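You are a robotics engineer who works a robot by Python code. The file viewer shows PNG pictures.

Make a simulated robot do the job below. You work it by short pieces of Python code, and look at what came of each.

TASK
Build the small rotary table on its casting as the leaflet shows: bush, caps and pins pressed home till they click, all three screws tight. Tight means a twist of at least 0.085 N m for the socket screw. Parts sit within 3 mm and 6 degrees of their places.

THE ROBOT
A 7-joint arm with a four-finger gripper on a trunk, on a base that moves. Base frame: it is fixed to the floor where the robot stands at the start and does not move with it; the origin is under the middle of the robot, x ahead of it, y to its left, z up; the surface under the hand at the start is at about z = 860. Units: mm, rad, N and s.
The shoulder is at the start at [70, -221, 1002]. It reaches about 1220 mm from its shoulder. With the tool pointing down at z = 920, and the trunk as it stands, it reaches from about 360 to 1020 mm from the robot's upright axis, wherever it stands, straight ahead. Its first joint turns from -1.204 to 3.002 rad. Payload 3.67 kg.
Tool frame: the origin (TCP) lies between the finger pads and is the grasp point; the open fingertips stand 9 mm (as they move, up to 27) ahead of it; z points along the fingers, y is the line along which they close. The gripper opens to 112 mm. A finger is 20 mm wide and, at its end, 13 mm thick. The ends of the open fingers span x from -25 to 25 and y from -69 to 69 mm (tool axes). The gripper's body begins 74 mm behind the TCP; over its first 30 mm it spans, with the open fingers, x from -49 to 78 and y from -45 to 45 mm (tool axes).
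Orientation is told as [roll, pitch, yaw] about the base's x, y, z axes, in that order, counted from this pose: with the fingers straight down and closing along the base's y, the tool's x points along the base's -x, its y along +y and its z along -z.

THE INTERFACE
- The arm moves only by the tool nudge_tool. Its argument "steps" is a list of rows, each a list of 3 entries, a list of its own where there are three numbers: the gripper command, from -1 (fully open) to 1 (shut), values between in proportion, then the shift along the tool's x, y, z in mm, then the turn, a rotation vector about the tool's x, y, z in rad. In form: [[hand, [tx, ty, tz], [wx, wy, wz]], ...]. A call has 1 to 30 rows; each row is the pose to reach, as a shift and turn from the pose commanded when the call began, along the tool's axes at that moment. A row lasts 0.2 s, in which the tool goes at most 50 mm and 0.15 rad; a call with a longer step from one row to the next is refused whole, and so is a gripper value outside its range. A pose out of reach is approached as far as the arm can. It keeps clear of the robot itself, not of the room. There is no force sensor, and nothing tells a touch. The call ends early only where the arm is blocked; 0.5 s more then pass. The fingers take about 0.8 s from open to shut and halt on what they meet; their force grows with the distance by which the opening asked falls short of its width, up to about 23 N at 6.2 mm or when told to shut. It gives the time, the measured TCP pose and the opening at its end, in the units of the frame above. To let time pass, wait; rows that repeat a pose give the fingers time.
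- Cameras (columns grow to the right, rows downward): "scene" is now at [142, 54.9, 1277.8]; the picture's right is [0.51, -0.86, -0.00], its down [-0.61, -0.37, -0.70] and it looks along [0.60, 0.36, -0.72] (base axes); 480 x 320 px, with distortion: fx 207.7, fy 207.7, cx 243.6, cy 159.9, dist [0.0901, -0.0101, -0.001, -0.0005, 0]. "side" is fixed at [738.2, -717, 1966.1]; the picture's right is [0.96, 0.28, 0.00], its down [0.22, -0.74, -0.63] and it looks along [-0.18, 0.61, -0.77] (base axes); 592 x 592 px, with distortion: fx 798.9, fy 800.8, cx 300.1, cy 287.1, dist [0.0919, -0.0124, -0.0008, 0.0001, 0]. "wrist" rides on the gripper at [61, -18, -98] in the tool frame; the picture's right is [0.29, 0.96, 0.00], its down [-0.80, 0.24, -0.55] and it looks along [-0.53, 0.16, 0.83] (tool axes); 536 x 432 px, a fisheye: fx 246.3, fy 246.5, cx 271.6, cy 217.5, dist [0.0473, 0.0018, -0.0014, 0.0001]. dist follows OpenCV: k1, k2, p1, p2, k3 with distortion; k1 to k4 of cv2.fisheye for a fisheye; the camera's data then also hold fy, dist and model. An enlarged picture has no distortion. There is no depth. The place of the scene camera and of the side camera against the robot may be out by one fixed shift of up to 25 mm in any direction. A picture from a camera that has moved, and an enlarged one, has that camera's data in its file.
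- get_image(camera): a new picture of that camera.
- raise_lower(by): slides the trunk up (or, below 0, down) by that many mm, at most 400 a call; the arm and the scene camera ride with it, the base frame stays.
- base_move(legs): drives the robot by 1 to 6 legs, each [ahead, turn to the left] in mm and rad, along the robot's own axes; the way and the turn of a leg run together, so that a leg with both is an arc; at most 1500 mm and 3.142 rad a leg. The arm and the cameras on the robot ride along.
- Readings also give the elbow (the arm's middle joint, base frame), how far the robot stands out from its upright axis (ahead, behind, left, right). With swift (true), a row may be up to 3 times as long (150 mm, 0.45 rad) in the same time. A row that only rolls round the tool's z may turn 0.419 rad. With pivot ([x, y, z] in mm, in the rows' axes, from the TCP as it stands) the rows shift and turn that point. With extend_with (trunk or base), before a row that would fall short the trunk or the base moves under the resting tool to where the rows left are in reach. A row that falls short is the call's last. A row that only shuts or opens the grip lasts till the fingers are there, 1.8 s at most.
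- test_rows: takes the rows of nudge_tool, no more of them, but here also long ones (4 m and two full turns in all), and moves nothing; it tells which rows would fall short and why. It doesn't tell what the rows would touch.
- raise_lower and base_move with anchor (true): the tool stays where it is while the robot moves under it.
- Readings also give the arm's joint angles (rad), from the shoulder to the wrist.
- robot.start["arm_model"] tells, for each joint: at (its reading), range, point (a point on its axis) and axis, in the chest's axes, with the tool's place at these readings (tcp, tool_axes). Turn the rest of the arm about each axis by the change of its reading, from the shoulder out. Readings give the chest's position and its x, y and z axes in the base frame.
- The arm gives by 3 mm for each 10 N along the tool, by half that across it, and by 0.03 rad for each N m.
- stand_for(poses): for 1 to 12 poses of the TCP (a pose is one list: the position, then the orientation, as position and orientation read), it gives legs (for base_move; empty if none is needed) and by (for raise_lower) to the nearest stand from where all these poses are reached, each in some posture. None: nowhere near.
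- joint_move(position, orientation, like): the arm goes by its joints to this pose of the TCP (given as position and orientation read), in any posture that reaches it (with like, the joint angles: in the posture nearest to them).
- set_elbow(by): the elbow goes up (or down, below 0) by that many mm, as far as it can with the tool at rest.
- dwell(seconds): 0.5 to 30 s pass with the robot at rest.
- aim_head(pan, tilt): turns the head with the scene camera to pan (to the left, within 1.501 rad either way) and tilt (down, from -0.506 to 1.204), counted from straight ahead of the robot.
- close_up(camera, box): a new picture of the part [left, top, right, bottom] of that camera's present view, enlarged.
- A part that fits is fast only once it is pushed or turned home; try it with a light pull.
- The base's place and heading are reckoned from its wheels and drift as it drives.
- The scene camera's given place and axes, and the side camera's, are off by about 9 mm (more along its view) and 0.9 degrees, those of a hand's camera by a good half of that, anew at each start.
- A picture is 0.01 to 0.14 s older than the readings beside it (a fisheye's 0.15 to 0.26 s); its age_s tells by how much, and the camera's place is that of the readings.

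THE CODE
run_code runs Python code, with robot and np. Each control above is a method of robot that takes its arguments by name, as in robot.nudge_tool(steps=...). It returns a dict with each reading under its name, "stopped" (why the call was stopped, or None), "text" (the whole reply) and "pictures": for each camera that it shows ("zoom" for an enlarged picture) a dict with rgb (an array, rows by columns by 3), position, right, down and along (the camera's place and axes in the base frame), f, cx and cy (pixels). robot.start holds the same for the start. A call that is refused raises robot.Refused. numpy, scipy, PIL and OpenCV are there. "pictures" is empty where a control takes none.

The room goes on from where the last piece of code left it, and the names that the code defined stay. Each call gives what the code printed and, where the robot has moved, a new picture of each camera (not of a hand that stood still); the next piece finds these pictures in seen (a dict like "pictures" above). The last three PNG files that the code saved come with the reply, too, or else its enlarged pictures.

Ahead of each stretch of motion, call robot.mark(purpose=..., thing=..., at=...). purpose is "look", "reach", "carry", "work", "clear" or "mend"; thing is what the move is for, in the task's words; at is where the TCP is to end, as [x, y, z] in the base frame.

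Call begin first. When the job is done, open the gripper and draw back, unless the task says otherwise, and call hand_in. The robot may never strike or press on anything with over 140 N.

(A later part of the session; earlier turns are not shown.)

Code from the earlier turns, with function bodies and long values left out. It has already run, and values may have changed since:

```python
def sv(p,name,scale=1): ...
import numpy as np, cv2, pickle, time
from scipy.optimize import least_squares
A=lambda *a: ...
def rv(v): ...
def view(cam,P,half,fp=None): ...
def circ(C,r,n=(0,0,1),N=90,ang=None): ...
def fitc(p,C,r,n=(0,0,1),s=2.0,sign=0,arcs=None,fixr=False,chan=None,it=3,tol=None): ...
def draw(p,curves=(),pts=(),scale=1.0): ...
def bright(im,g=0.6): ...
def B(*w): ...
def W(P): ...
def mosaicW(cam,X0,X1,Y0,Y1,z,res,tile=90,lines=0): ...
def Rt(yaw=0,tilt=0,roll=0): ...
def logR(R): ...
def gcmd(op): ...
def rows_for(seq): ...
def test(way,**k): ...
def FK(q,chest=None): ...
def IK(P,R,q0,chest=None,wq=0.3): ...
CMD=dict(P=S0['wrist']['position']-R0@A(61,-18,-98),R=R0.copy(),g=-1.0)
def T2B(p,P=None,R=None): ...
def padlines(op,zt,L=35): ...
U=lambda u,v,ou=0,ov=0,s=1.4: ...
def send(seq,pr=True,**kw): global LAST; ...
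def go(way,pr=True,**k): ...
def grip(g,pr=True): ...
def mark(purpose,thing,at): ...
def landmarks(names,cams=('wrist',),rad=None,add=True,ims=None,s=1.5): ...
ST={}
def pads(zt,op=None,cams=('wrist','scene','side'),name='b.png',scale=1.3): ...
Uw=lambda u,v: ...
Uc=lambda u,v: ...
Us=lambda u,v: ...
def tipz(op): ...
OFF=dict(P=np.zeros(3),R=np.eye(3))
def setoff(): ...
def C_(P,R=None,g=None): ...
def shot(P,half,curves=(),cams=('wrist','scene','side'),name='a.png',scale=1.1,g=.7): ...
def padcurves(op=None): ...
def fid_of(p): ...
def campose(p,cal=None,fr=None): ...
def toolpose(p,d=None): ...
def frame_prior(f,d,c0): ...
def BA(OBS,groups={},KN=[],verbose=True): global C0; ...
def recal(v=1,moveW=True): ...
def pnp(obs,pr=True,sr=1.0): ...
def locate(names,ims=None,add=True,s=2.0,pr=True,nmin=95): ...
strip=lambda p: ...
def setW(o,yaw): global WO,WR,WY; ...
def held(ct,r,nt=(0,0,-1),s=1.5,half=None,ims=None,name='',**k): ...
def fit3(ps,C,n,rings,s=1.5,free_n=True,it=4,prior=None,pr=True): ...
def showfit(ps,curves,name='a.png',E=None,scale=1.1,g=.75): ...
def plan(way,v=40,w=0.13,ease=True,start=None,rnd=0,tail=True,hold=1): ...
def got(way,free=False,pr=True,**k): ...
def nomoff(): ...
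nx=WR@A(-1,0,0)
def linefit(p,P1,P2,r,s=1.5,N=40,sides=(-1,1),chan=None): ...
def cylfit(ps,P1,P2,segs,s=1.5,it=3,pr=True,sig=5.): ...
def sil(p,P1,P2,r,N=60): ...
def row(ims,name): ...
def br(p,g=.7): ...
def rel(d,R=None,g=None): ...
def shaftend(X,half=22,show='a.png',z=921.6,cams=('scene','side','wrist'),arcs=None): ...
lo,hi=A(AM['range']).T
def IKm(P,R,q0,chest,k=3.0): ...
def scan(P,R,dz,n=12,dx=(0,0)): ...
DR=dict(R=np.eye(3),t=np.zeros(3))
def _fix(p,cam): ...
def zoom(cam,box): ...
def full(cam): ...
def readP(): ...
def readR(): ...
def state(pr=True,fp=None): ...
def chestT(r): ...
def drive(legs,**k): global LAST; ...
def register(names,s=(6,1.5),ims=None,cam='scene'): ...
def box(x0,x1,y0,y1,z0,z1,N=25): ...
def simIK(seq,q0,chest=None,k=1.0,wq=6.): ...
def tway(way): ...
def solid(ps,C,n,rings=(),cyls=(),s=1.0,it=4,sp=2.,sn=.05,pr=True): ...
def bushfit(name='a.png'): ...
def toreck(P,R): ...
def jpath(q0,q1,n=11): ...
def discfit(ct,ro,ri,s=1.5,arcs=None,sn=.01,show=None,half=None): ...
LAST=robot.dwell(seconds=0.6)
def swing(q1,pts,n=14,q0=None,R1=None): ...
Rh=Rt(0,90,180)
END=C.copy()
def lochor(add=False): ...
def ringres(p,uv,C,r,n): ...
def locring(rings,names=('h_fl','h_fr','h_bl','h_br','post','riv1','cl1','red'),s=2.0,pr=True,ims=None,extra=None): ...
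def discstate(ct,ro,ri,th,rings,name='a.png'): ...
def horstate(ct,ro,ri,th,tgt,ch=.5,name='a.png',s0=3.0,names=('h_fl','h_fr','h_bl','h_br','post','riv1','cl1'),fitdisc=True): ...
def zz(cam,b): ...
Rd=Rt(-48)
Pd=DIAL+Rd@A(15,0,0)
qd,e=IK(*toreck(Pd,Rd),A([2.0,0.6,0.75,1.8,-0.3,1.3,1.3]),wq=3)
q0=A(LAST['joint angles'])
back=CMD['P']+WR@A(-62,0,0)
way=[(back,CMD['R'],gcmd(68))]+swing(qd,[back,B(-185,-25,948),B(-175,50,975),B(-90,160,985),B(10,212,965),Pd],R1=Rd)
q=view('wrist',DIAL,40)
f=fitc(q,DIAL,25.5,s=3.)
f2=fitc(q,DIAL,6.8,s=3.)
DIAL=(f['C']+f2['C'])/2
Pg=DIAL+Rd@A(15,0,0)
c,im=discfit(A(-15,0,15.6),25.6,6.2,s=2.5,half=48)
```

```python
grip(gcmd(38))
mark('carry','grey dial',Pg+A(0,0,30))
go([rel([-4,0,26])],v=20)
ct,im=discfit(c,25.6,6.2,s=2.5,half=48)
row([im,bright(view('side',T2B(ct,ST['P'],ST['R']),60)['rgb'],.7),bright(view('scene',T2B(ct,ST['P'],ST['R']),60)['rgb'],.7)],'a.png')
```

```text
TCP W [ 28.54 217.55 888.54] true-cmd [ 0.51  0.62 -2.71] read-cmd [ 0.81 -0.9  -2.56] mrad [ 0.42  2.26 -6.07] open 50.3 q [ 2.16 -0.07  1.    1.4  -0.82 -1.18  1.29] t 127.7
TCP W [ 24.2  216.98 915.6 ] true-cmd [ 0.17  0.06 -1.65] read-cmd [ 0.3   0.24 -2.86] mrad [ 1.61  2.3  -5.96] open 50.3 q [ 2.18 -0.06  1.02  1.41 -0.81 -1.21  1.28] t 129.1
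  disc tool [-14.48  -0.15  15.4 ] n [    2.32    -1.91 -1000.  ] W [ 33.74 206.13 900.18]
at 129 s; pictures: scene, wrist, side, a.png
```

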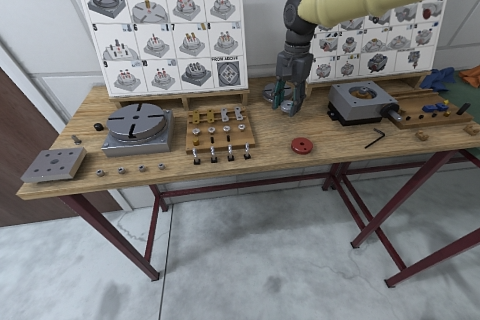

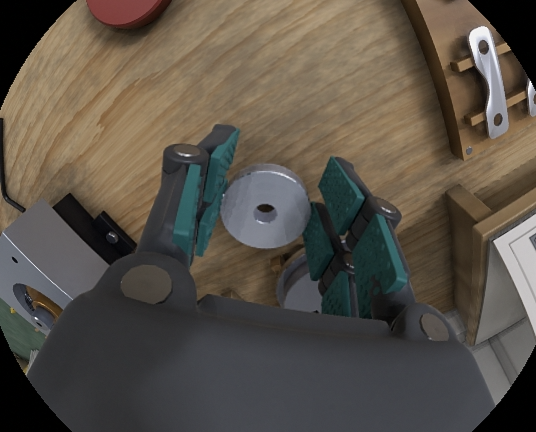

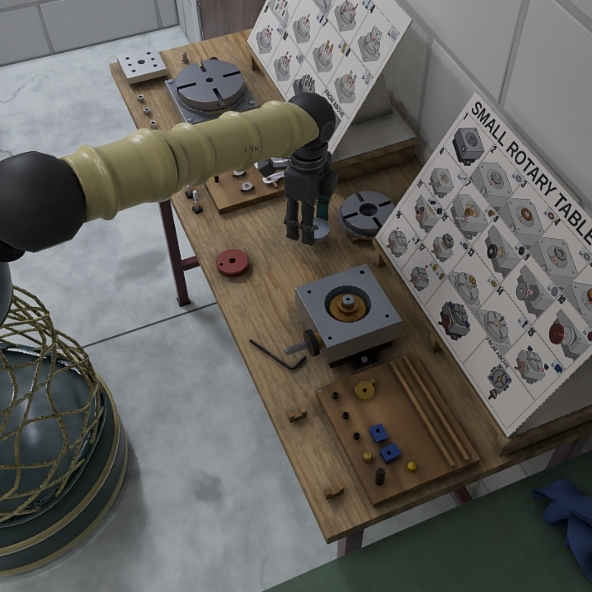

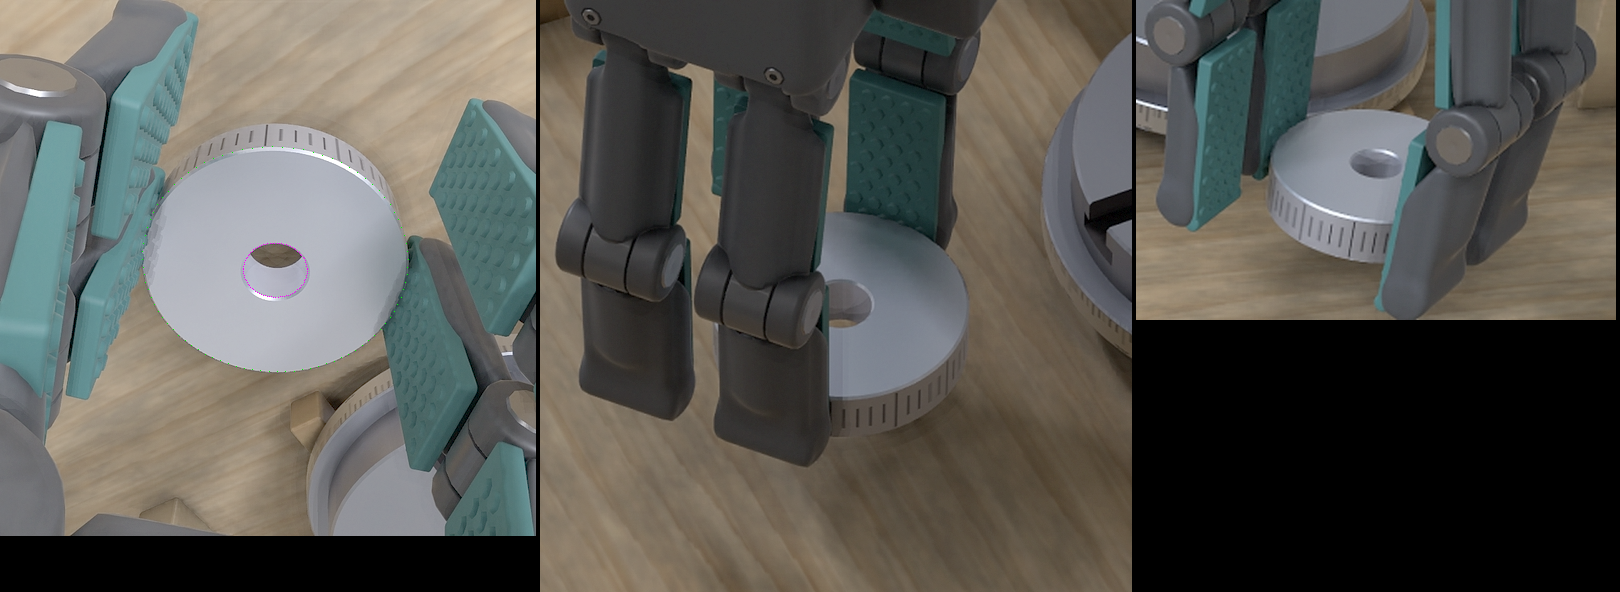

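```python
th=12
Ph=END-WR@A(th+11,0,0)-Rh@ct
q1,_=IK(*toreck(Ph,Rh),A([2.16,0.8,0.7,2.24,-0.64,0.75,2.47]),wq=3); print(q1,W(Ph))
up=CMD['P']+WR@A(-12,0,28)
OFF.update(P=WR@A(-.5,.4,-3.0),R=np.eye(3))
way=[(up,CMD['R'])]+swing(q1,[up,B(-70,185,982),B(-175,60,970),B(-192,-28,942)],R1=Rh)+[(Ph,Rh)]
for P,R,*_ in way: print(W(P).round(), (R[:,2]@WR).round(2), 'disc',W(P+R@ct).round(),'box',W(P+R@A(-49,0,-90)).round())
print(tway(way))
mark('carry','grey dial',Ph)
got(way,v=35,w=.12,rnd=12)
COL=(B(-85,-37.6,921.5),21.5,[(0,180)])
r=horstate(ct,25.6,6.2,th,COL)
```

```text
[ 2.17  0.81  0.7   2.24 -0.65  0.75  2.46] [-162.9   -37.77  936.  ]
[ 12. 217. 945.] [ 0.  0. -1.] disc [ 22. 206. 930.] box [  45.  181. 1035.]
[-10. 208. 955.] [ 0.09  0.08 -0.99] disc [  0. 198. 940.] box [  11.  162. 1044.]
[-31. 200. 965.] [ 0.18  0.15 -0.97] disc [-22. 190. 949.] box [ -24.  144. 1050.]
[-53. 192. 974.] [ 0.28  0.21 -0.94] disc [-43. 182. 959.] box [ -59.  127. 1054.]
[-74. 181. 982.] [ 0.37  0.27 -0.89] disc [-64. 171. 965.] box [ -94.  110. 1053.]
[-90. 162. 980.] [ 0.47  0.31 -0.83] disc [-80. 153. 963.] box [-123.   87. 1041.]
[-106.  142.  978.] [ 0.56  0.34 -0.75] disc [-96. 134. 961.] box [-152.   66. 1028.]
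[-122.  123.  976.] [ 0.65  0.36 -0.67] disc [-112.  116.  959.] box [-181.   48. 1013.]
[-138.  104.  974.] [ 0.73  0.36 -0.58] disc [-128.   98.  957.] box [-208.   32.  998.]
[-154.   85.  972.] [ 0.81  0.34 -0.49] disc [-144.   80.  955.] box [-233.   19.  982.]
[-171.   65.  971.] [ 0.87  0.3  -0.39] disc [-159.   62.  953.] box [-256.    9.  966.]
[-178.   43.  965.] [ 0.93  0.25 -0.28] disc [-166.   40.  947.] box [-269.   -2.  947.]
[-183.   19.  957.] [ 0.97  0.18 -0.18] disc [-170.   18.  940.] box [-276.  -12.  927.]
[-187.   -4.  950.] [ 0.99  0.1  -0.09] disc [-173.   -5.  934.] box [-280.  -21.  909.]
[-192.  -28.  942.] [ 1. -0. -0.] disc [-177.  -28.  928.] box [-282.  -28.  893.]
[-163.  -38.  936.] [ 1.  0. -0.] disc [-148.  -38.  922.] box [-253.  -38.  887.]
every row is in reach
TCP W [-162.23  -38.5   938.28] true-cmd [ 0.17 -0.33 -0.72] read-cmd [ 0.93  0.31 -1.81] mrad [-2.74 -1.38  2.7 ] open 50.3 q [ 2.12  0.85  0.76  2.24 -0.63  0.72  2.4 ] t 135.0
  disc tool [-14.41  -0.14  15.2 ] n [   -0.52     0.49 -1000.  ] W [-146.83  -38.    921.92]
  ring r 21.77 56
TCP W [-163.15  -39.48  936.44] true-cmd [-0.74 -1.31 -2.57] read-cmd [ 0.93  0.31 -1.81] mrad [-2.15 -2.79  9.19] open 50.3 q [ 2.12  0.85  0.76  2.24 -0.63  0.72  2.4 ] t 135.0
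   px [0.4, 2.2] front hole W [-135.9   -39.12  922.1 ] to shaft [11.4   1.49 -0.57]
at 135 s; pictures: scene, wrist, side, a.png
```

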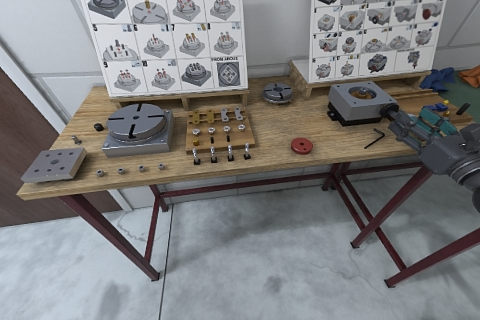

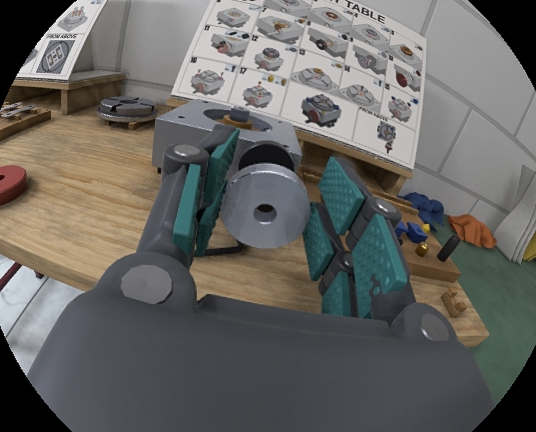

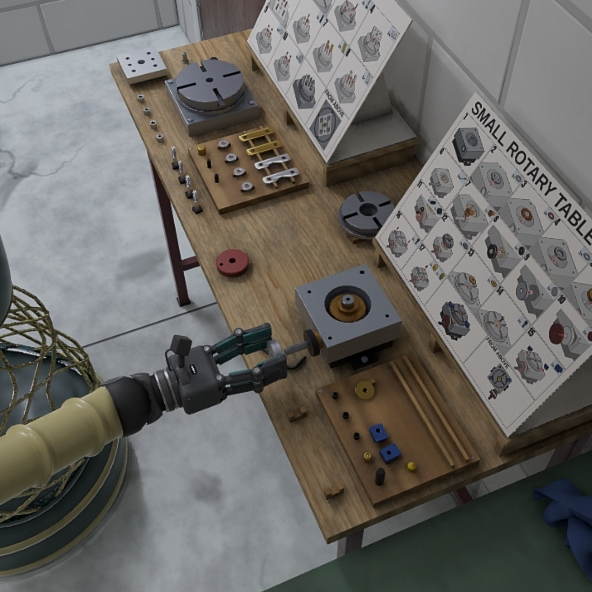

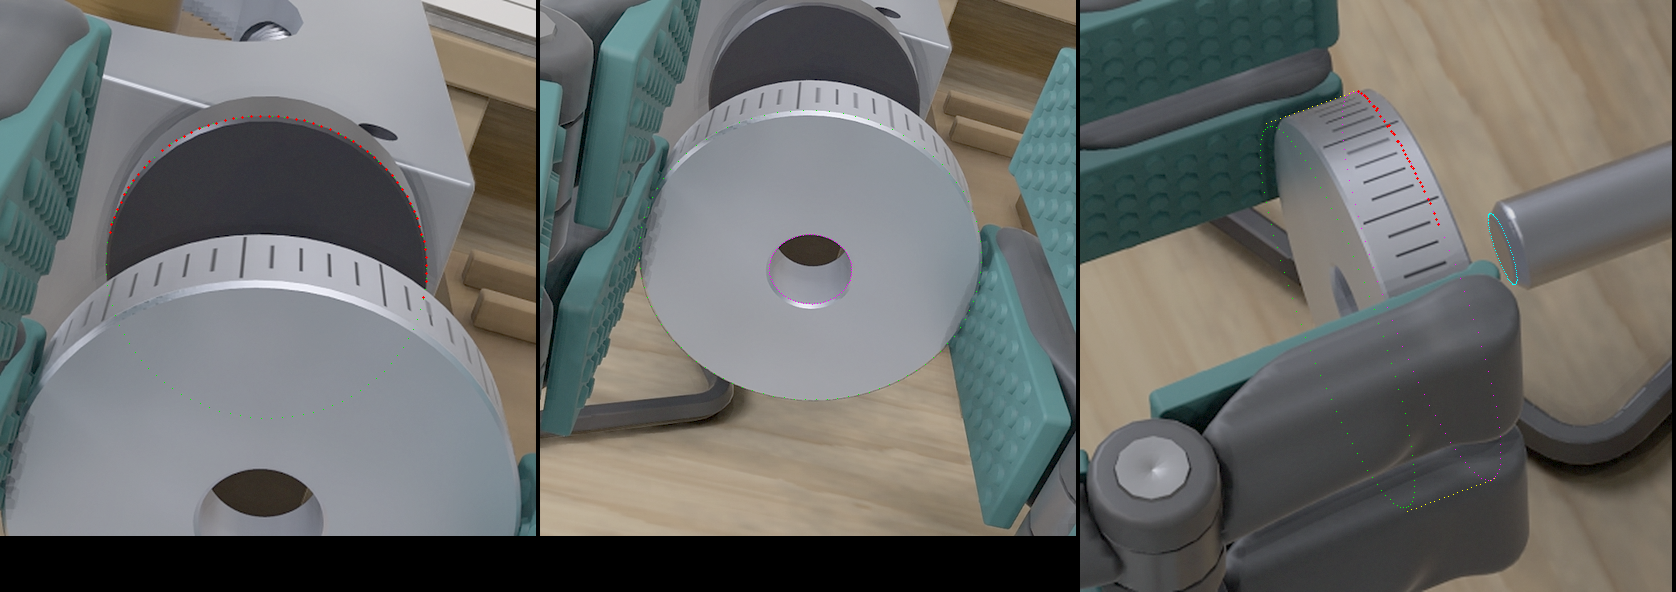

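```python
state()
def ringY(C,r,arcs,s=1.5,sign=0,half=None):
    q=view('wrist',C,half or r*1.35); f=fitc(q,C,r,nx,s,sign=sign,arcs=arcs); return f,q
ims=[]
for sg in (1,-1):
    f,q=ringY(B(-85,-37.6,921.5),21.2,[(0,180)],sign=sg)
    print(sg,W(f['C']),f['r'],f['n'],f.get('rms'))
    ims.append(draw(br(q,.6),[circ(f['C'],f['r'],nx)],[f['uv']]))
c,im=discfit(ct,25.6,6.2)
C=T2B(c,ST['P'],ST['R']); ax=ST['R'][:,2]
ps=view('side',END+WR@A(-8,0,6),32)
print(ps.keys())
S=sil(ps,C,C+ax*12,26); S2=sil(ps,END,END-nx*30,6)
ims.append(draw(br(ps,.7),list(S)+list(S2)+[circ(C,25.5,ax),circ(C+ax*11.5,26,ax)]))
row(ims,'a.png')
```

```text
TCP W [-163.15  -39.48  936.44] true-cmd [-0.74 -1.31 -2.57] read-cmd [ 0.93  0.31 -1.81] mrad [-2.15 -2.79  9.19] open 50.3 q [ 2.12  0.85  0.76  2.24 -0.63  0.72  2.4 ] t 135.0
1 [-85.   -37.93 921.51] 21.94461965359966 47 0.028870031430995462
-1 [-85.   -38.24 920.91] 22.581509259679418 15 0.037669352916693655
  disc tool [-14.42  -0.14  15.21] n [   -0.6      0.26 -1000.  ] W [-147.9   -39.23  922.06]
dict_keys(['position', 'right', 'down', 'along', 'f', 'cx', 'cy', 'age_s', 'rgb', 'cam'])
at 135 s; pictures: a.png
```

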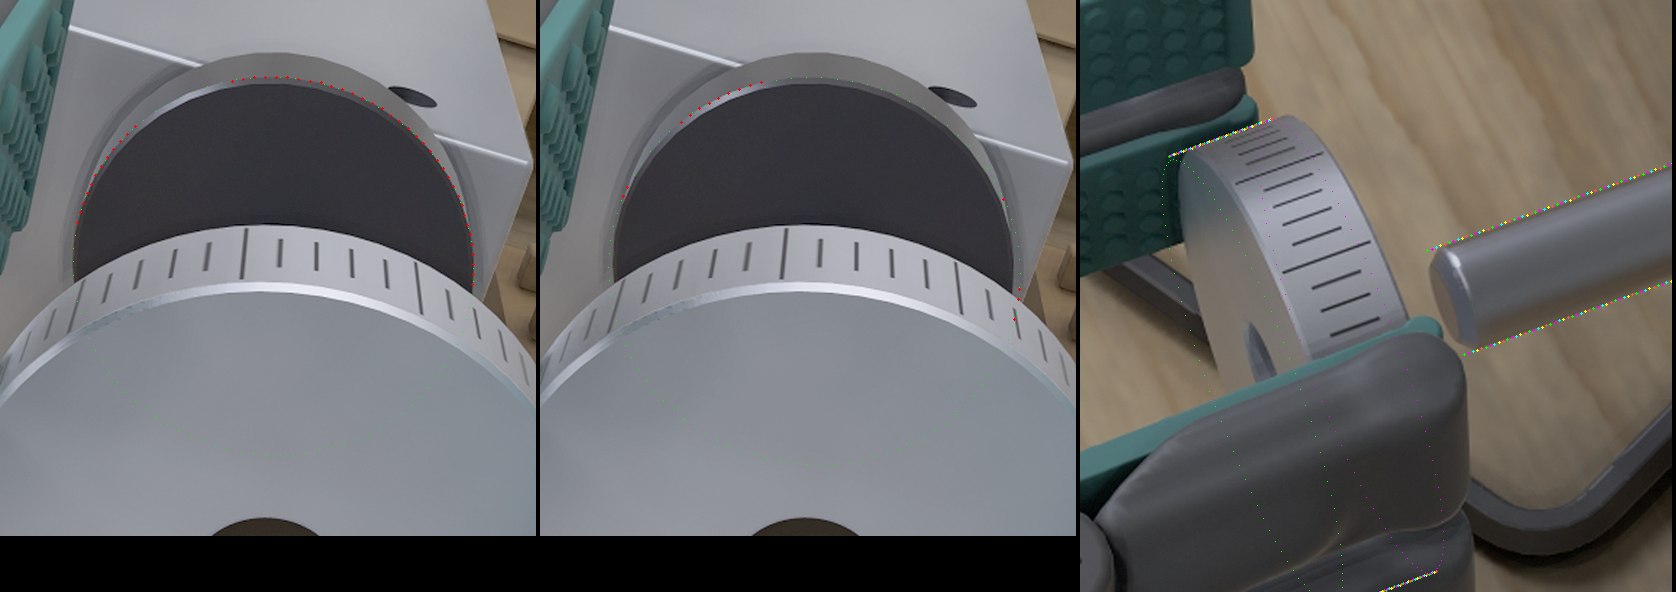

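```python
mark('carry','grey dial',CMD['P']+WR@A(16,1.1,0))
go([rel([6,1.2,0])],v=6,tail=False,hold=0,pr=False)
go([rel([10,0,0])],v=2.5)
c,im=discfit(ct,25.6,6.2)
C=T2B(c,ST['P'],ST['R']); ax=ST['R'][:,2]
ps=view('side',END+WR@A(0,0,6),32)
row([im,draw(br(ps,.7),list(sil(ps,C,C+ax*12,26))+[circ(C,25.5,ax)])],'a.png')
```

```text
TCP W [-145.89  -36.17  937.77] true-cmd [ 0.51  0.81 -1.24] read-cmd [ 0.55 -0.08 -1.61] mrad [-2.41 -1.28  0.67] open 50.3 q [ 2.1   0.82  0.77  2.21 -0.62  0.73  2.4 ] t 137.2
  disc tool [-14.51  -0.15  15.24] n [ -14.7    -2.43 -999.89] W [-130.63  -36.04  923.27]
at 137 s; pictures: scene, wrist, side, a.png
```

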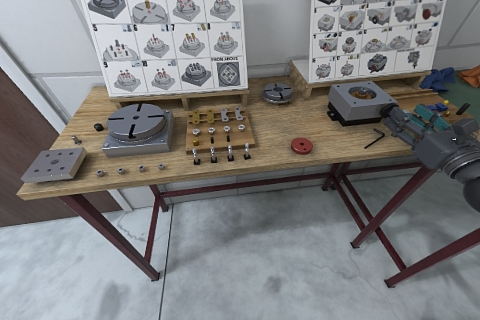

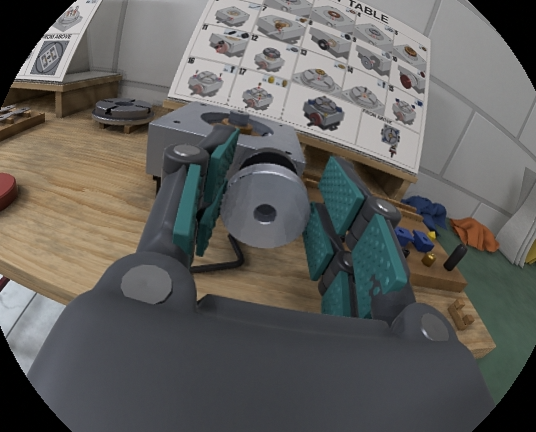

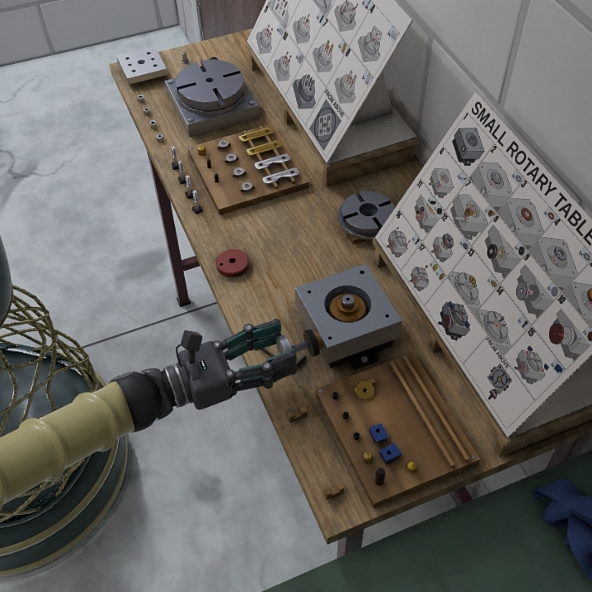

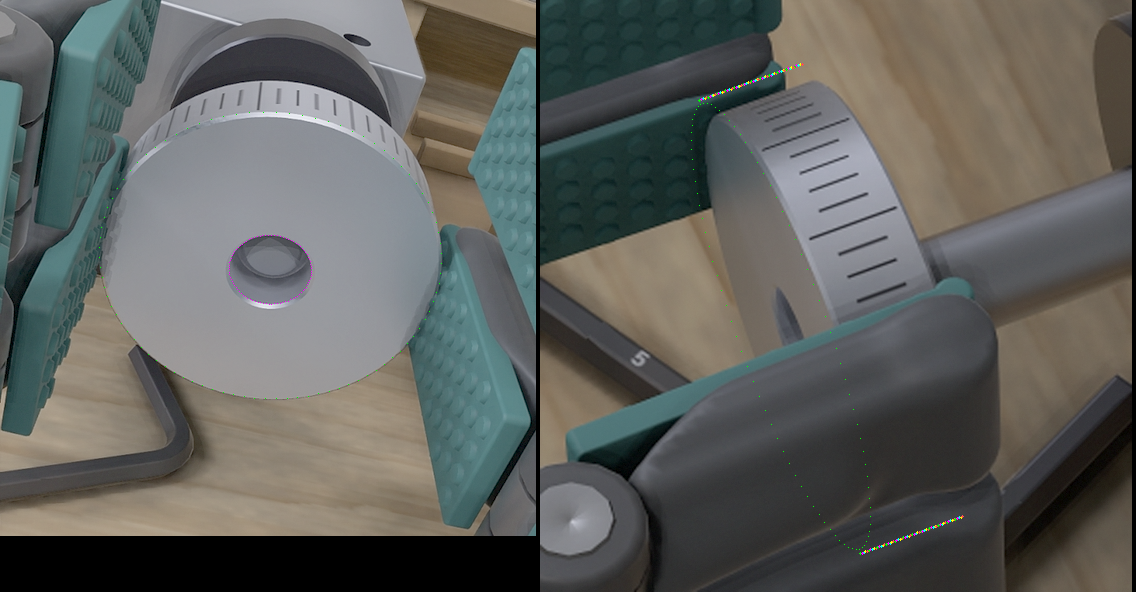

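```python
mark('carry','grey dial',CMD['P']+WR@A(33.5,0,0))
go([rel([29,0,0])],v=12,tail=False,hold=0,pr=False)
go([rel([4.6,0,0])],v=4)
c,im=discfit(ct,25.6,6.2)
Cd=B(-97,-37.6,921.5)
ps=view('side',Cd+WR@A(5,0,6),32); pc=view('scene',Cd+WR@A(5,0,6),45)
row([im,draw(br(ps,.7),[circ(Cd,25.5,nx),circ(Cd-nx*11.5,26,nx),circ(Cd-nx*21.5,22,nx)]),draw(br(pc,.7),[circ(Cd,25.5,nx)])],'a.png')
```

```text
TCP W [-114.09  -36.75  937.57] true-cmd [-1.29  0.22 -1.43] read-cmd [-1.19 -0.68 -1.81] mrad [-3.54 -2.15  1.66] open 50.3 q [ 2.08  0.76  0.81  2.15 -0.6   0.73  2.42] t 138.7
  disc tool [-14.53  -0.17  15.46] n [   1.8    -2.6  -999.99] W [-98.6  -36.61 923.08]
at 139 s; pictures: scene, wrist, side, a.png
```

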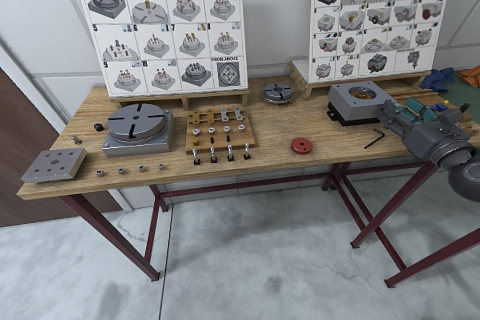

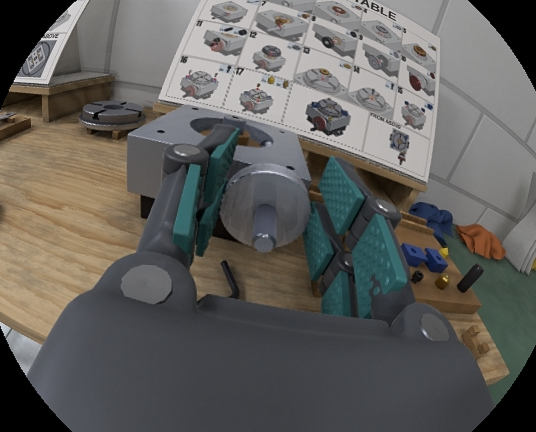

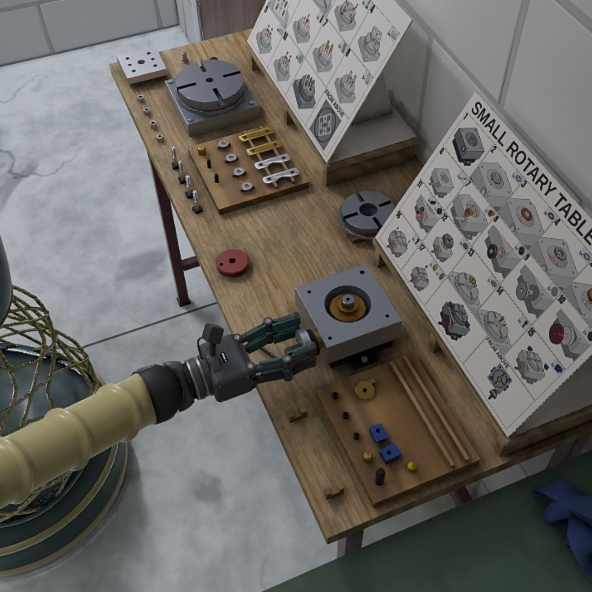

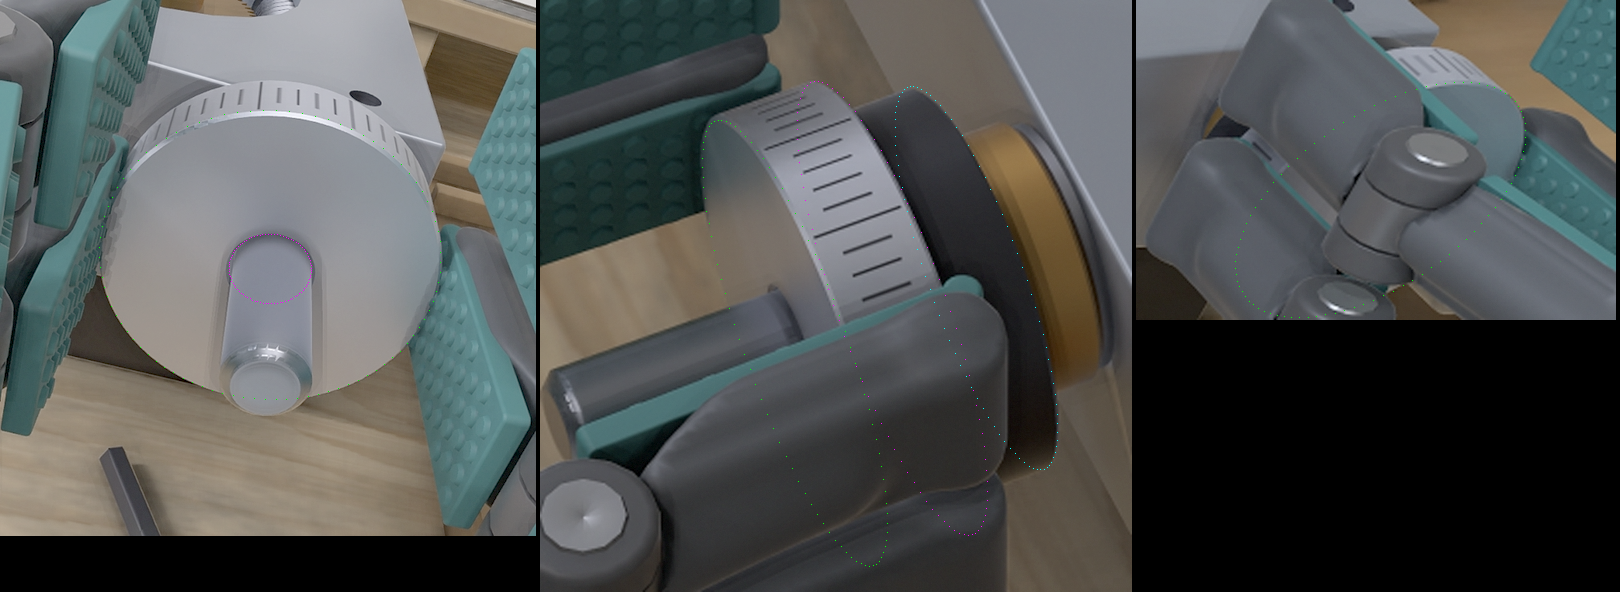

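```python
RED=B(-125.1,212.3,873.7)
ims=[]
for cam in ('side','scene'):
    q=view(cam,RED,40)
    f=fitc(q,RED,6.2,s=2.5); 
    g=fitc(q,RED+WR@A(22*np.cos(np.radians(197)),22*np.sin(np.radians(197)),0),3.2,s=4.)
    d=W(g['C'])-W(f['C']); print(cam,W(f['C']),f['r'],W(g['C']),g['r'],g['n'],np.hypot(*d[:2]),np.degrees(np.arctan2(d[1],d[0]))%360)
    ims.append(draw(br(q,.7),[circ(f['C'],f['r']),circ(g['C'],g['r'])]))
row(ims,'a.png')
m=mosaicW('side',-260,-40,-140,140,860,.4,lines=20)
sv(m,'b.png')
print(lo,hi)
```

```text
side [-124.74  212.51  873.7 ] 6.246115455723911 [-147.57  205.58  873.7 ] 3.6729793100013777 34 23.8529053399074 196.89504015710258
scene [-124.27  211.97  873.7 ] 6.237518493941342 [-145.29  211.54  873.7 ] 3.163636806162008 120 21.02180701870797 181.16116045403578
[-1.15 -0.4  -2.57  0.03 -2.86 -2.01 -3.  ] [2.97 2.57 2.57 2.51 2.86 2.01 3.  ]
at 139 s; pictures: a.png, b.png
```

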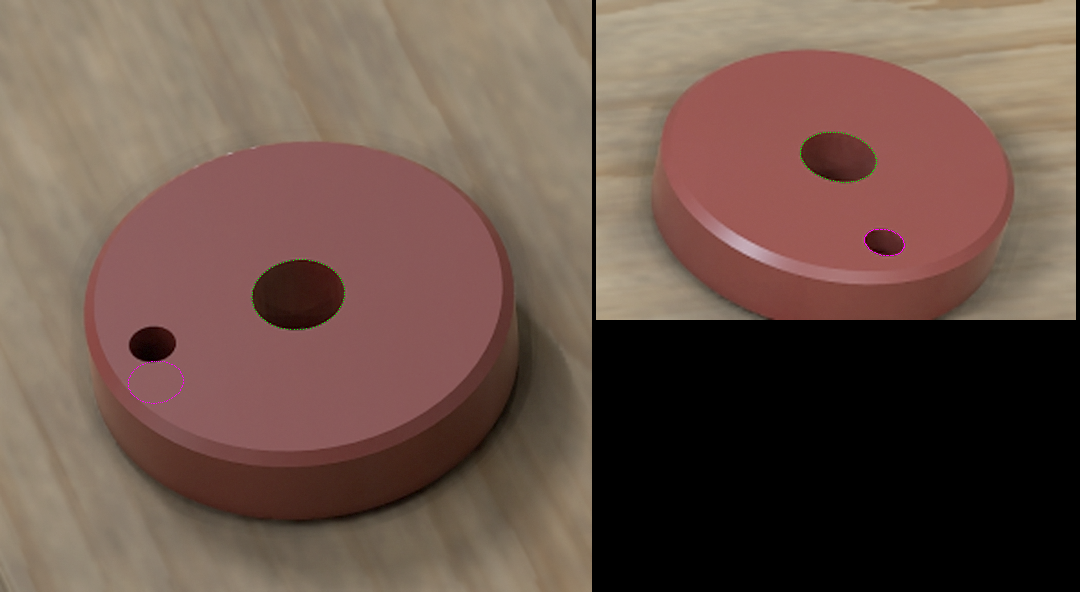

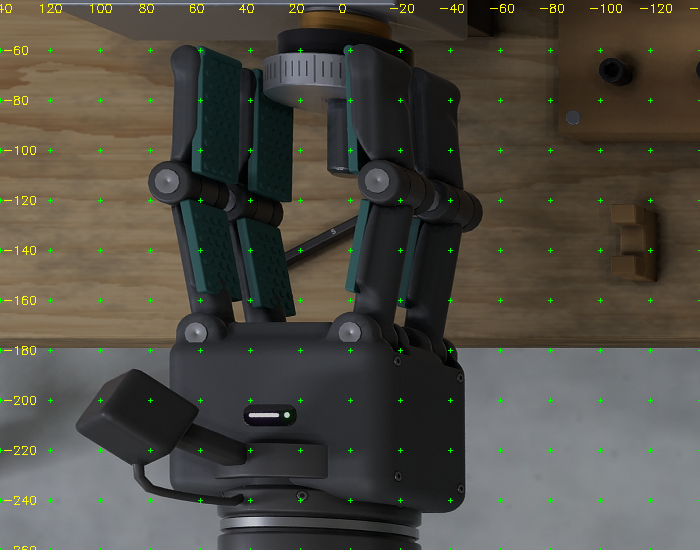

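```python
RED=B(-124.6,212.3,873.8)
Rd=Rt(1.2); Rc=Rt(0,90,0)
Pd=RED+Rd@A(15,0,0); Pd[2]=887+38
qd,e=IK(*toreck(Pd,Rd),A([2.2,0.1,1.0,1.7,-0.7,-1.0,.4]),wq=3); print(qd,e)
q0=A(LAST['joint angles'])
jpath(q0,qd,7)
back=CMD['P']+WR@A(-52,0,0)
way=[(back,CMD['R'],gcmd(72))]+swing(qd,[back,B(-186,-20,945),B(-190,60,965),B(-165,170,968),B(-143,208,950),Pd],R1=Rd)
print(tway(way))
for P,R,*_ in way: print(W(P).round(), (R[:,2]@WR).round(2), 'tip',W(P+R@A(0,0,26)).round(),'box',W(P+R@A(-49,0,-90)).round(),'cam',W(P+R@A(85,-18,-88)).round())
Pc=END-WR@A(14+11,0,0)-Rc@A(-15,0,13)
qc,e=IK(*toreck(Pc,Rc),A([2.1,0.85,0.76,2.24,-0.63,0.72,-.74]),wq=3); print(W(Pc),qc,e)
jpath(qd,qc,7)
```

```text
[ 2.41  0.12  0.95  1.87 -0.77 -1.02  0.52] 0.012003705403850751
  TCP [-115.  -39.  937.] z [ 1. -0.  0.] cam [-220.  -19. 1012.] elbow [-712. -219. 1172.]
  TCP [-82.  38. 937.] z [ 0.95  0.24 -0.18] cam [-183.   64. 1015.] elbow [-669. -196. 1211.]
  TCP [-70. 105. 929.] z [ 0.83  0.4  -0.4 ] cam [-174.  132. 1004.] elbow [-629. -167. 1249.]
  TCP [-75. 156. 918.] z [ 0.64  0.45 -0.62] cam [-183.  175.  990.] elbow [-594. -130. 1286.]
  TCP [-92. 189. 910.] z [ 0.43  0.39 -0.81] cam [-199.  193.  984.] elbow [-562.  -87. 1320.]
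  TCP [-115.  206.  911.] z [ 0.21  0.23 -0.95] cam [-212.  193.  997.] elbow [-535.  -38. 1350.]
  TCP [-140.  212.  926.] z [-0.  0. -1.] cam [-214.  190. 1031.] elbow [-511.   15. 1376.]
would fall short: row 15 (row 15: joint 6, 7 at its end (1 is at the shoulder); short by 7.0 mm and 1.641 rad; another posture of the arm reaches the last pose; with extend_with the robot looks for a place from which the rows are in reach)
[-165.  -37.  939.] [ 1.  0. -0.] tip [-139.  -37.  939.] box [-255.  -37.  890.] cam [-253.  -19. 1024.]
[-181.  -24.  944.] [ 0.99  0.11 -0.07] tip [-155.  -21.  942.] box [-273.  -43.  902.] cam [-266.   -0. 1030.]
[-187.   -6.  948.] [ 0.97  0.21 -0.15] tip [-162.   -1.  944.] box [-277.  -43.  917.] cam [-271.   24. 1034.]
[-188.   14.  954.] [ 0.93  0.29 -0.24] tip [-164.   22.  947.] box [-273.  -39.  935.] cam [-272.   50. 1037.]
[-189.   35.  959.] [ 0.87  0.36 -0.33] tip [-166.   44.  950.] box [-266.  -32.  954.] cam [-275.   74. 1038.]
[-190.   55.  964.] [ 0.8   0.41 -0.43] tip [-169.   66.  953.] box [-257.  -21.  974.] cam [-280.   96. 1038.]
[-186.   76.  965.] [ 0.73  0.44 -0.53] tip [-167.   87.  952.] box [-241.   -7.  992.] cam [-281.  115. 1035.]
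[-182.   96.  966.] [ 0.64  0.45 -0.62] tip [-165.  108.  950.] box [-223.   12. 1008.] cam [-280.  132. 1031.]
[-177.  117.  967.] [ 0.55  0.44 -0.71] tip [-163.  128.  948.] box [-203.   36. 1023.] cam [-280.  147. 1029.]
[-172.  138.  967.] [ 0.46  0.4  -0.79] tip [-160.  148.  947.] box [-183.   63. 1037.] cam [-277.  160. 1028.]
[-168.  158.  968.] [ 0.37  0.35 -0.86] tip [-158.  167.  945.] box [-164.   94. 1048.] cam [-274.  171. 1030.]
[-161.  177.  965.] [ 0.27  0.28 -0.92] tip [-154.  185.  941.] box [-143.  127. 1052.] cam [-265.  181. 1030.]
[-151.  194.  957.] [ 0.18  0.2  -0.96] tip [-146.  199.  932.] box [-121.  160. 1048.] cam [-252.  188. 1028.]
[-142.  209.  946.] [ 0.09  0.11 -0.99] tip [-140.  211.  921.] box [-102.  192. 1039.] cam [-236.  195. 1025.]
[-140.  212.  926.] [ 0.  0. -1.] tip [-140.  212.  900.] box [ -91.  213. 1016.] cam [-224.  192. 1014.]
[-162.5   -37.63  906.52] [ 2.05  0.84  0.76  2.23 -0.68  0.75 -0.74] 0.004322414215004698
  TCP [-140.  212.  926.] z [-0.  0. -1.] cam [-214.  190. 1031.] elbow [-511.   15. 1376.]
  TCP [-121.  200.  906.] z [ 0.21  0.23 -0.95] cam [-212.  148.  984.] elbow [-539.  -44. 1348.]
  TCP [-105.  179.  899.] z [ 0.43  0.39 -0.82] cam [-209.  112.  941.] elbow [-571.  -97. 1314.]
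  TCP [-96. 145. 901.] z [ 0.64  0.45 -0.62] cam [-208.   77.  905.] elbow [-609. -143. 1276.]
  TCP [-100.   96.  906.] z [ 0.83  0.4  -0.4 ] cam [-213.   38.  877.] elbow [-651. -181. 1234.]
  TCP [-121.   33.  909.] z [ 0.95  0.24 -0.18] cam [-231.   -7.  853.] elbow [-698. -210. 1192.]
  TCP [-163.  -38.  907.] z [ 1. -0. -0.] cam [-268.  -58.  832.] elbow [-749. -229. 1150.]
at 139 s; pictures: scene, wrist, side
```

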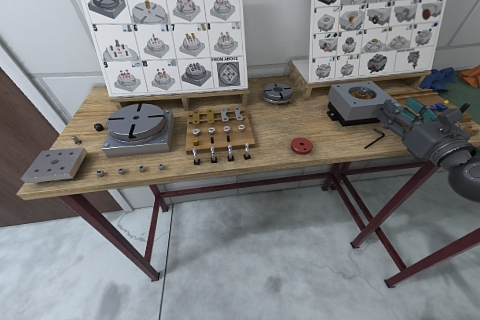

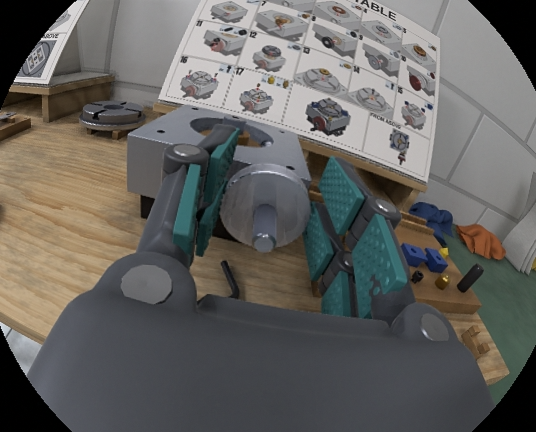

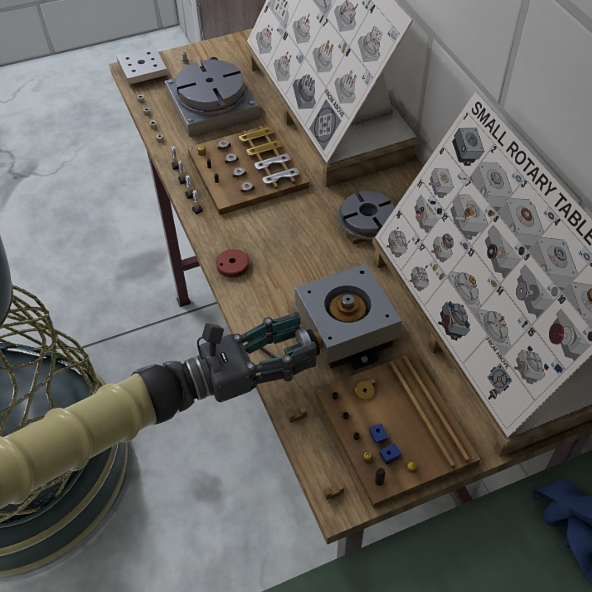

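```python
def swing2(q1,pts,n=14,q0=None,R0=None,R1=None,pr=False,e7=None):
    "wrist joints blended, arm joints solved for the positions"
    q0=A(LAST['joint angles']) if q0 is None else A(q0); way=[]; R0=CMD['R'] if R0 is None else R0
    pts=A(pts); L=np.r_[0,np.cumsum(np.linalg.norm(np.diff(pts,axis=0),axis=1))]
    def sol(s):
        P=A([np.interp(s*L[-1],L,pts[:,k]) for k in range(3)]); qb=q0+s*(q1-q0); Pr=DR['R'].T@(P-DR['t'])
        if e7 is not None: qb[6]=q0[6]+e7(s)*(q1[6]-q0[6])
        o=least_squares(lambda x:np.r_[FK(np.r_[x,qb[4:]])[0]-Pr,10*(x-qb[:4])],qb[:4]); q=np.r_[o.x,qb[4:]]
        return P,DR['R']@FK(q)[1],q
    e0=logR(sol(0)[1].T@R0); e1=logR(sol(1)[1].T@R1)
    for s in np.arange(1,n+1)/n:
        P,R,q=sol(s); way.append((P,R@rv((1-s)**2*e0+s**2*e1)))
        if pr: print(q)
    return way
def show(way,ct=None):
    for P,R,*_ in way: print(W(P).round(), (R[:,2]@WR).round(2), 'tip',W(P+R@A(0,0,26)).round(),'box',W(P+R@A(-49,0,-90)).round(),'cam',W(P+R@A(85,-18,-88)).round(),'' if ct is None else W(P+R@ct).round())
qb,_=IK(*toreck(back,CMD['R']),q0,wq=3)
way=[(back,CMD['R'],gcmd(72))]+swing2(qd,[back,B(-182,-20,945),B(-175,60,962),B(-150,160,965),B(-141,206,950),Pd],q0=qb,R1=Rd,pr=True)
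print(tway(way)); show(way)
seq=plan(way,v=38,w=.13,rnd=12); print(len(seq))
for q,e in simIK(seq,q0)[::3]: print(q,round(e,1))
```

```text
[ 2.16  0.89  0.76  2.27 -0.63  0.59  2.26]
[ 2.2   0.89  0.76  2.27 -0.64  0.47  2.12]
[ 2.24  0.87  0.76  2.26 -0.65  0.35  1.99]
[ 2.27  0.84  0.77  2.24 -0.66  0.22  1.86]
[ 2.31  0.8   0.77  2.23 -0.67  0.1   1.72]
[ 2.34  0.74  0.79  2.2  -0.69 -0.03  1.59]
[ 2.37  0.68  0.8   2.17 -0.7  -0.15  1.46]
[ 2.4   0.61  0.82  2.14 -0.71 -0.27  1.32]
[ 2.42  0.53  0.85  2.1  -0.72 -0.4   1.19]
[ 2.43  0.45  0.88  2.06 -0.73 -0.52  1.06]
[ 2.44  0.37  0.9   2.02 -0.74 -0.65  0.92]
[ 2.44  0.29  0.93  1.97 -0.75 -0.77  0.79]
[ 2.43  0.2   0.95  1.92 -0.76 -0.9   0.65]
[ 2.41  0.12  0.95  1.87 -0.77 -1.02  0.52]
would fall short: row 15 (row 15: joint 6, 7 at its end (1 is at the shoulder); short by 7.0 mm and 1.641 rad; another posture of the arm reaches the last pose; with extend_with the robot looks for a place from which the rows are in reach)
[-165.  -37.  939.] [ 1.  0. -0.] tip [-139.  -37.  939.] box [-255.  -37.  890.] cam [-253.  -19. 1024.] 
[-179.  -23.  944.] [ 1.    0.08 -0.06] tip [-153.  -21.  942.] box [-271.  -37.  901.] cam [-264.    1. 1030.] 
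[-181.   -5.  948.] [ 0.98  0.16 -0.12] tip [-155.   -0.  945.] box [-272.  -35.  913.] cam [-265.   25. 1034.] 
[-179.   15.  952.] [ 0.95  0.24 -0.19] tip [-154.   21.  947.] box [-267.  -31.  927.] cam [-264.   51. 1035.] 
[-177.   35.  957.] [ 0.91  0.31 -0.27] tip [-154.   43.  950.] box [-259.  -25.  944.] cam [-264.   75. 1035.] 
[-175.   55.  961.] [ 0.86  0.37 -0.36] tip [-153.   64.  951.] box [-249.  -16.  963.] cam [-266.   98. 1033.] 
[-171.   74.  962.] [ 0.79  0.4  -0.46] tip [-151.   85.  950.] box [-234.   -4.  981.] cam [-266.  118. 1029.] 
[-166.   94.  963.] [ 0.71  0.42 -0.56] tip [-148.  105.  948.] box [-216.   12.  999.] cam [-266.  135. 1024.] 
[-162.  114.  964.] [ 0.62  0.42 -0.66] tip [-145.  125.  946.] box [-196.   33. 1016.] cam [-266.  149. 1021.] 
[-157.  134.  964.] [ 0.53  0.39 -0.75] tip [-143.  144.  945.] box [-176.   59. 1032.] cam [-264.  161. 1019.] 
[-152.  153.  965.] [ 0.44  0.34 -0.83] tip [-140.  162.  943.] box [-156.   89. 1045.] cam [-261.  170. 1020.] 
[-148.  173.  961.] [ 0.33  0.27 -0.9 ] tip [-139.  180.  937.] box [-136.  122. 1050.] cam [-256.  178. 1020.] 
[-144.  192.  955.] [ 0.23  0.19 -0.95] tip [-138.  197.  930.] box [-119.  158. 1048.] cam [-248.  187. 1021.] 
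[-141.  207.  945.] [ 0.12  0.1  -0.99] tip [-138.  210.  920.] box [-103.  191. 1039.] cam [-237.  193. 1021.] 
[-140.  212.  926.] [ 0.  0. -1.] tip [-140.  212.  900.] box [ -91.  213. 1016.] cam [-224.  192. 1014.] 
32
[ 2.08  0.78  0.8   2.17 -0.6   0.72  2.41] 0.0
[ 2.2   0.87  0.71  2.27 -0.66  0.6   2.29] 0.0
[ 2.31  0.81  0.66  2.26 -0.78  0.4   2.16] 0.0
[ 2.36  0.77  0.69  2.23 -0.94  0.19  2.06] 0.0
[ 2.31  0.76  0.84  2.19 -1.07 -0.09  1.91] 0.1
[ 2.25  0.71  0.99  2.14 -1.07 -0.37  1.66] 0.1
[ 2.24  0.61  1.08  2.08 -1.05 -0.6   1.4 ] 0.0
[ 2.23  0.49  1.14  2.02 -1.03 -0.82  1.15] 0.0
[ 2.22  0.36  1.18  1.94 -1.02 -1.03  0.91] 0.0
[ 2.21  0.25  1.18  1.88 -1.02 -1.19  0.72] 0.0
[ 2.2   0.23  1.17  1.87 -1.02 -1.22  0.7 ] 0.0
at 139 s; pictures: scene, wrist, side
```

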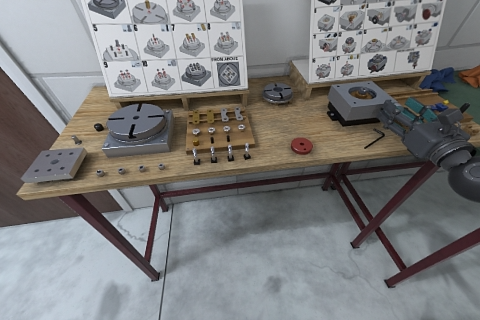

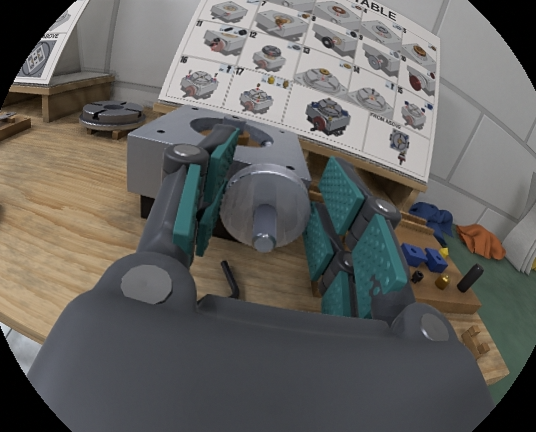

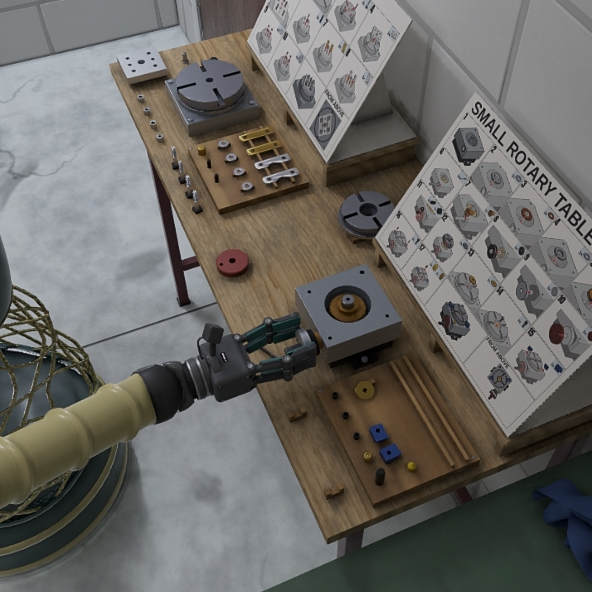

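```python
K=[(w[0],w[1],CMD['g']) for w in way]
rows=rows_for(K)
for r in rows[-4:]: print(np.round(r[1]),np.round(r[2],3),np.linalg.norm(r[2]))
def unwrap(rows):
    out=[]; prev=np.zeros(3)
    for g,t,w in rows:
        w=A(w); a=np.linalg.norm(w)
        if a>1e-6:
            c=[w,w*(1-2*np.pi/a)]; w=min(c,key=lambda x:np.linalg.norm(x-prev))
        prev=w; out.append([g,list(t),[float(x) for x in w]])
    return out
print(robot.test_rows(steps=unwrap(rows))['text'])
import dis
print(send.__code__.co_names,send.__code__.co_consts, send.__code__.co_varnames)
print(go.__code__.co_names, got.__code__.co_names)
```

```text
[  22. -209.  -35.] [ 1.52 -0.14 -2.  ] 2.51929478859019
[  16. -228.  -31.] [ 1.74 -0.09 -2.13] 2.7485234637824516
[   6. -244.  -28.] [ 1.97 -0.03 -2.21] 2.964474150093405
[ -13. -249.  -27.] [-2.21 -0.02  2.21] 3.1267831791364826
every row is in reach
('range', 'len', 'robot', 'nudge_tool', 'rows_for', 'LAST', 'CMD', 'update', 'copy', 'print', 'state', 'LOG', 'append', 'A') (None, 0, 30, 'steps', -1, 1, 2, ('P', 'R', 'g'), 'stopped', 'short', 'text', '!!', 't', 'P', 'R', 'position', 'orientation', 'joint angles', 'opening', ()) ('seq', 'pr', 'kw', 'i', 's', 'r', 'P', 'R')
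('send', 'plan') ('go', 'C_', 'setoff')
at 139 s; pictures: scene, wrist, side
```

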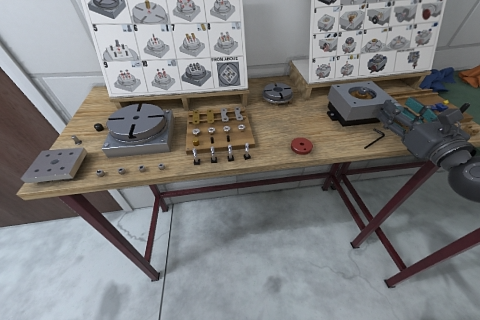

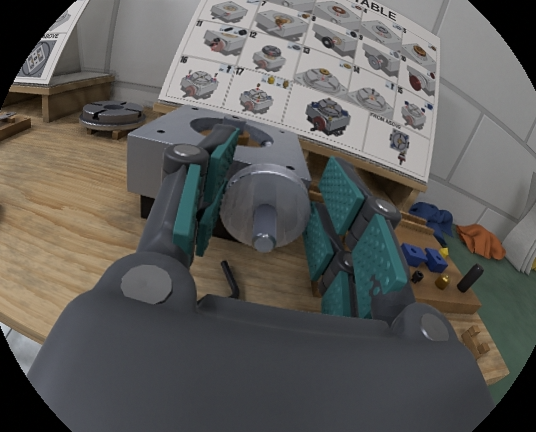

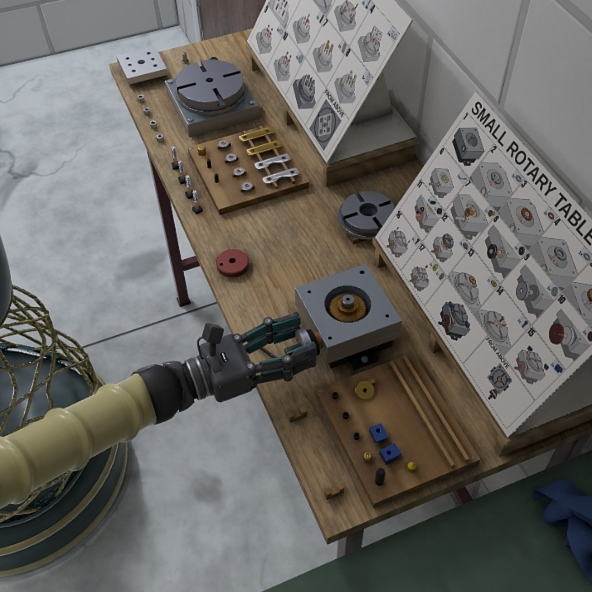

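```python
_rows_for0=rows_for
def rows_for(K): return unwrap(_rows_for0(K))
mark('clear','grey dial',back)
grip(gcmd(72))
nomoff(); OFF.update(P=WR@A(0.3,0,-2.4))
go([(back,CMD['R'])],v=28,tail=False,hold=0,pr=False)
mark('reach','red handwheel',Pd)
got(way[1:],v=38,w=.135,rnd=12)
c,im=discfit((RED-ST['P'])@ST['R'],27.6,6.2,s=3,half=45)
C=T2B(c,ST['P'],ST['R']); q=view('wrist',C,40)
g=fitc(q,C+WR@A(-21,-.4,0),3.16,s=2.); print(W(g['C']),g['r'],g['n']); d=W(g['C'])-W(C); print(np.hypot(*d[:2]),np.degrees(np.arctan2(d[1],d[0]))%360)
row([im,bright(view('side',B(-95,-37,921),45)['rgb'],.6)],'a.png')
```

```text
TCP W [-112.95  -36.23  937.64] true-cmd [-0.15  0.74 -1.36] read-cmd [ 1.16 -0.67 -1.51] mrad [-0.57  6.8   2.09] open 71.4 q [ 2.08  0.76  0.8   2.15 -0.59  0.72  2.42] t 139.3
TCP W [-139.44  212.23  926.04] true-cmd [ 0.45  0.24 -1.99] read-cmd [ 1.13 -1.19 -3.53] mrad [ 0.35 -2.16  1.59] open 71.4 q [ 2.18  0.25  1.2   1.87 -1.04 -1.24  0.71] t 146.4
  disc tool [-12.31  -0.74  46.92] n [ -35.66   24.8  -999.06] W [-127.02  211.79  879.14]
[-147.24  211.17  879.14] 3.0493268713661594 120
20.223604773105542 181.7518225215272
at 146 s; pictures: scene, wrist, side, a.png
```

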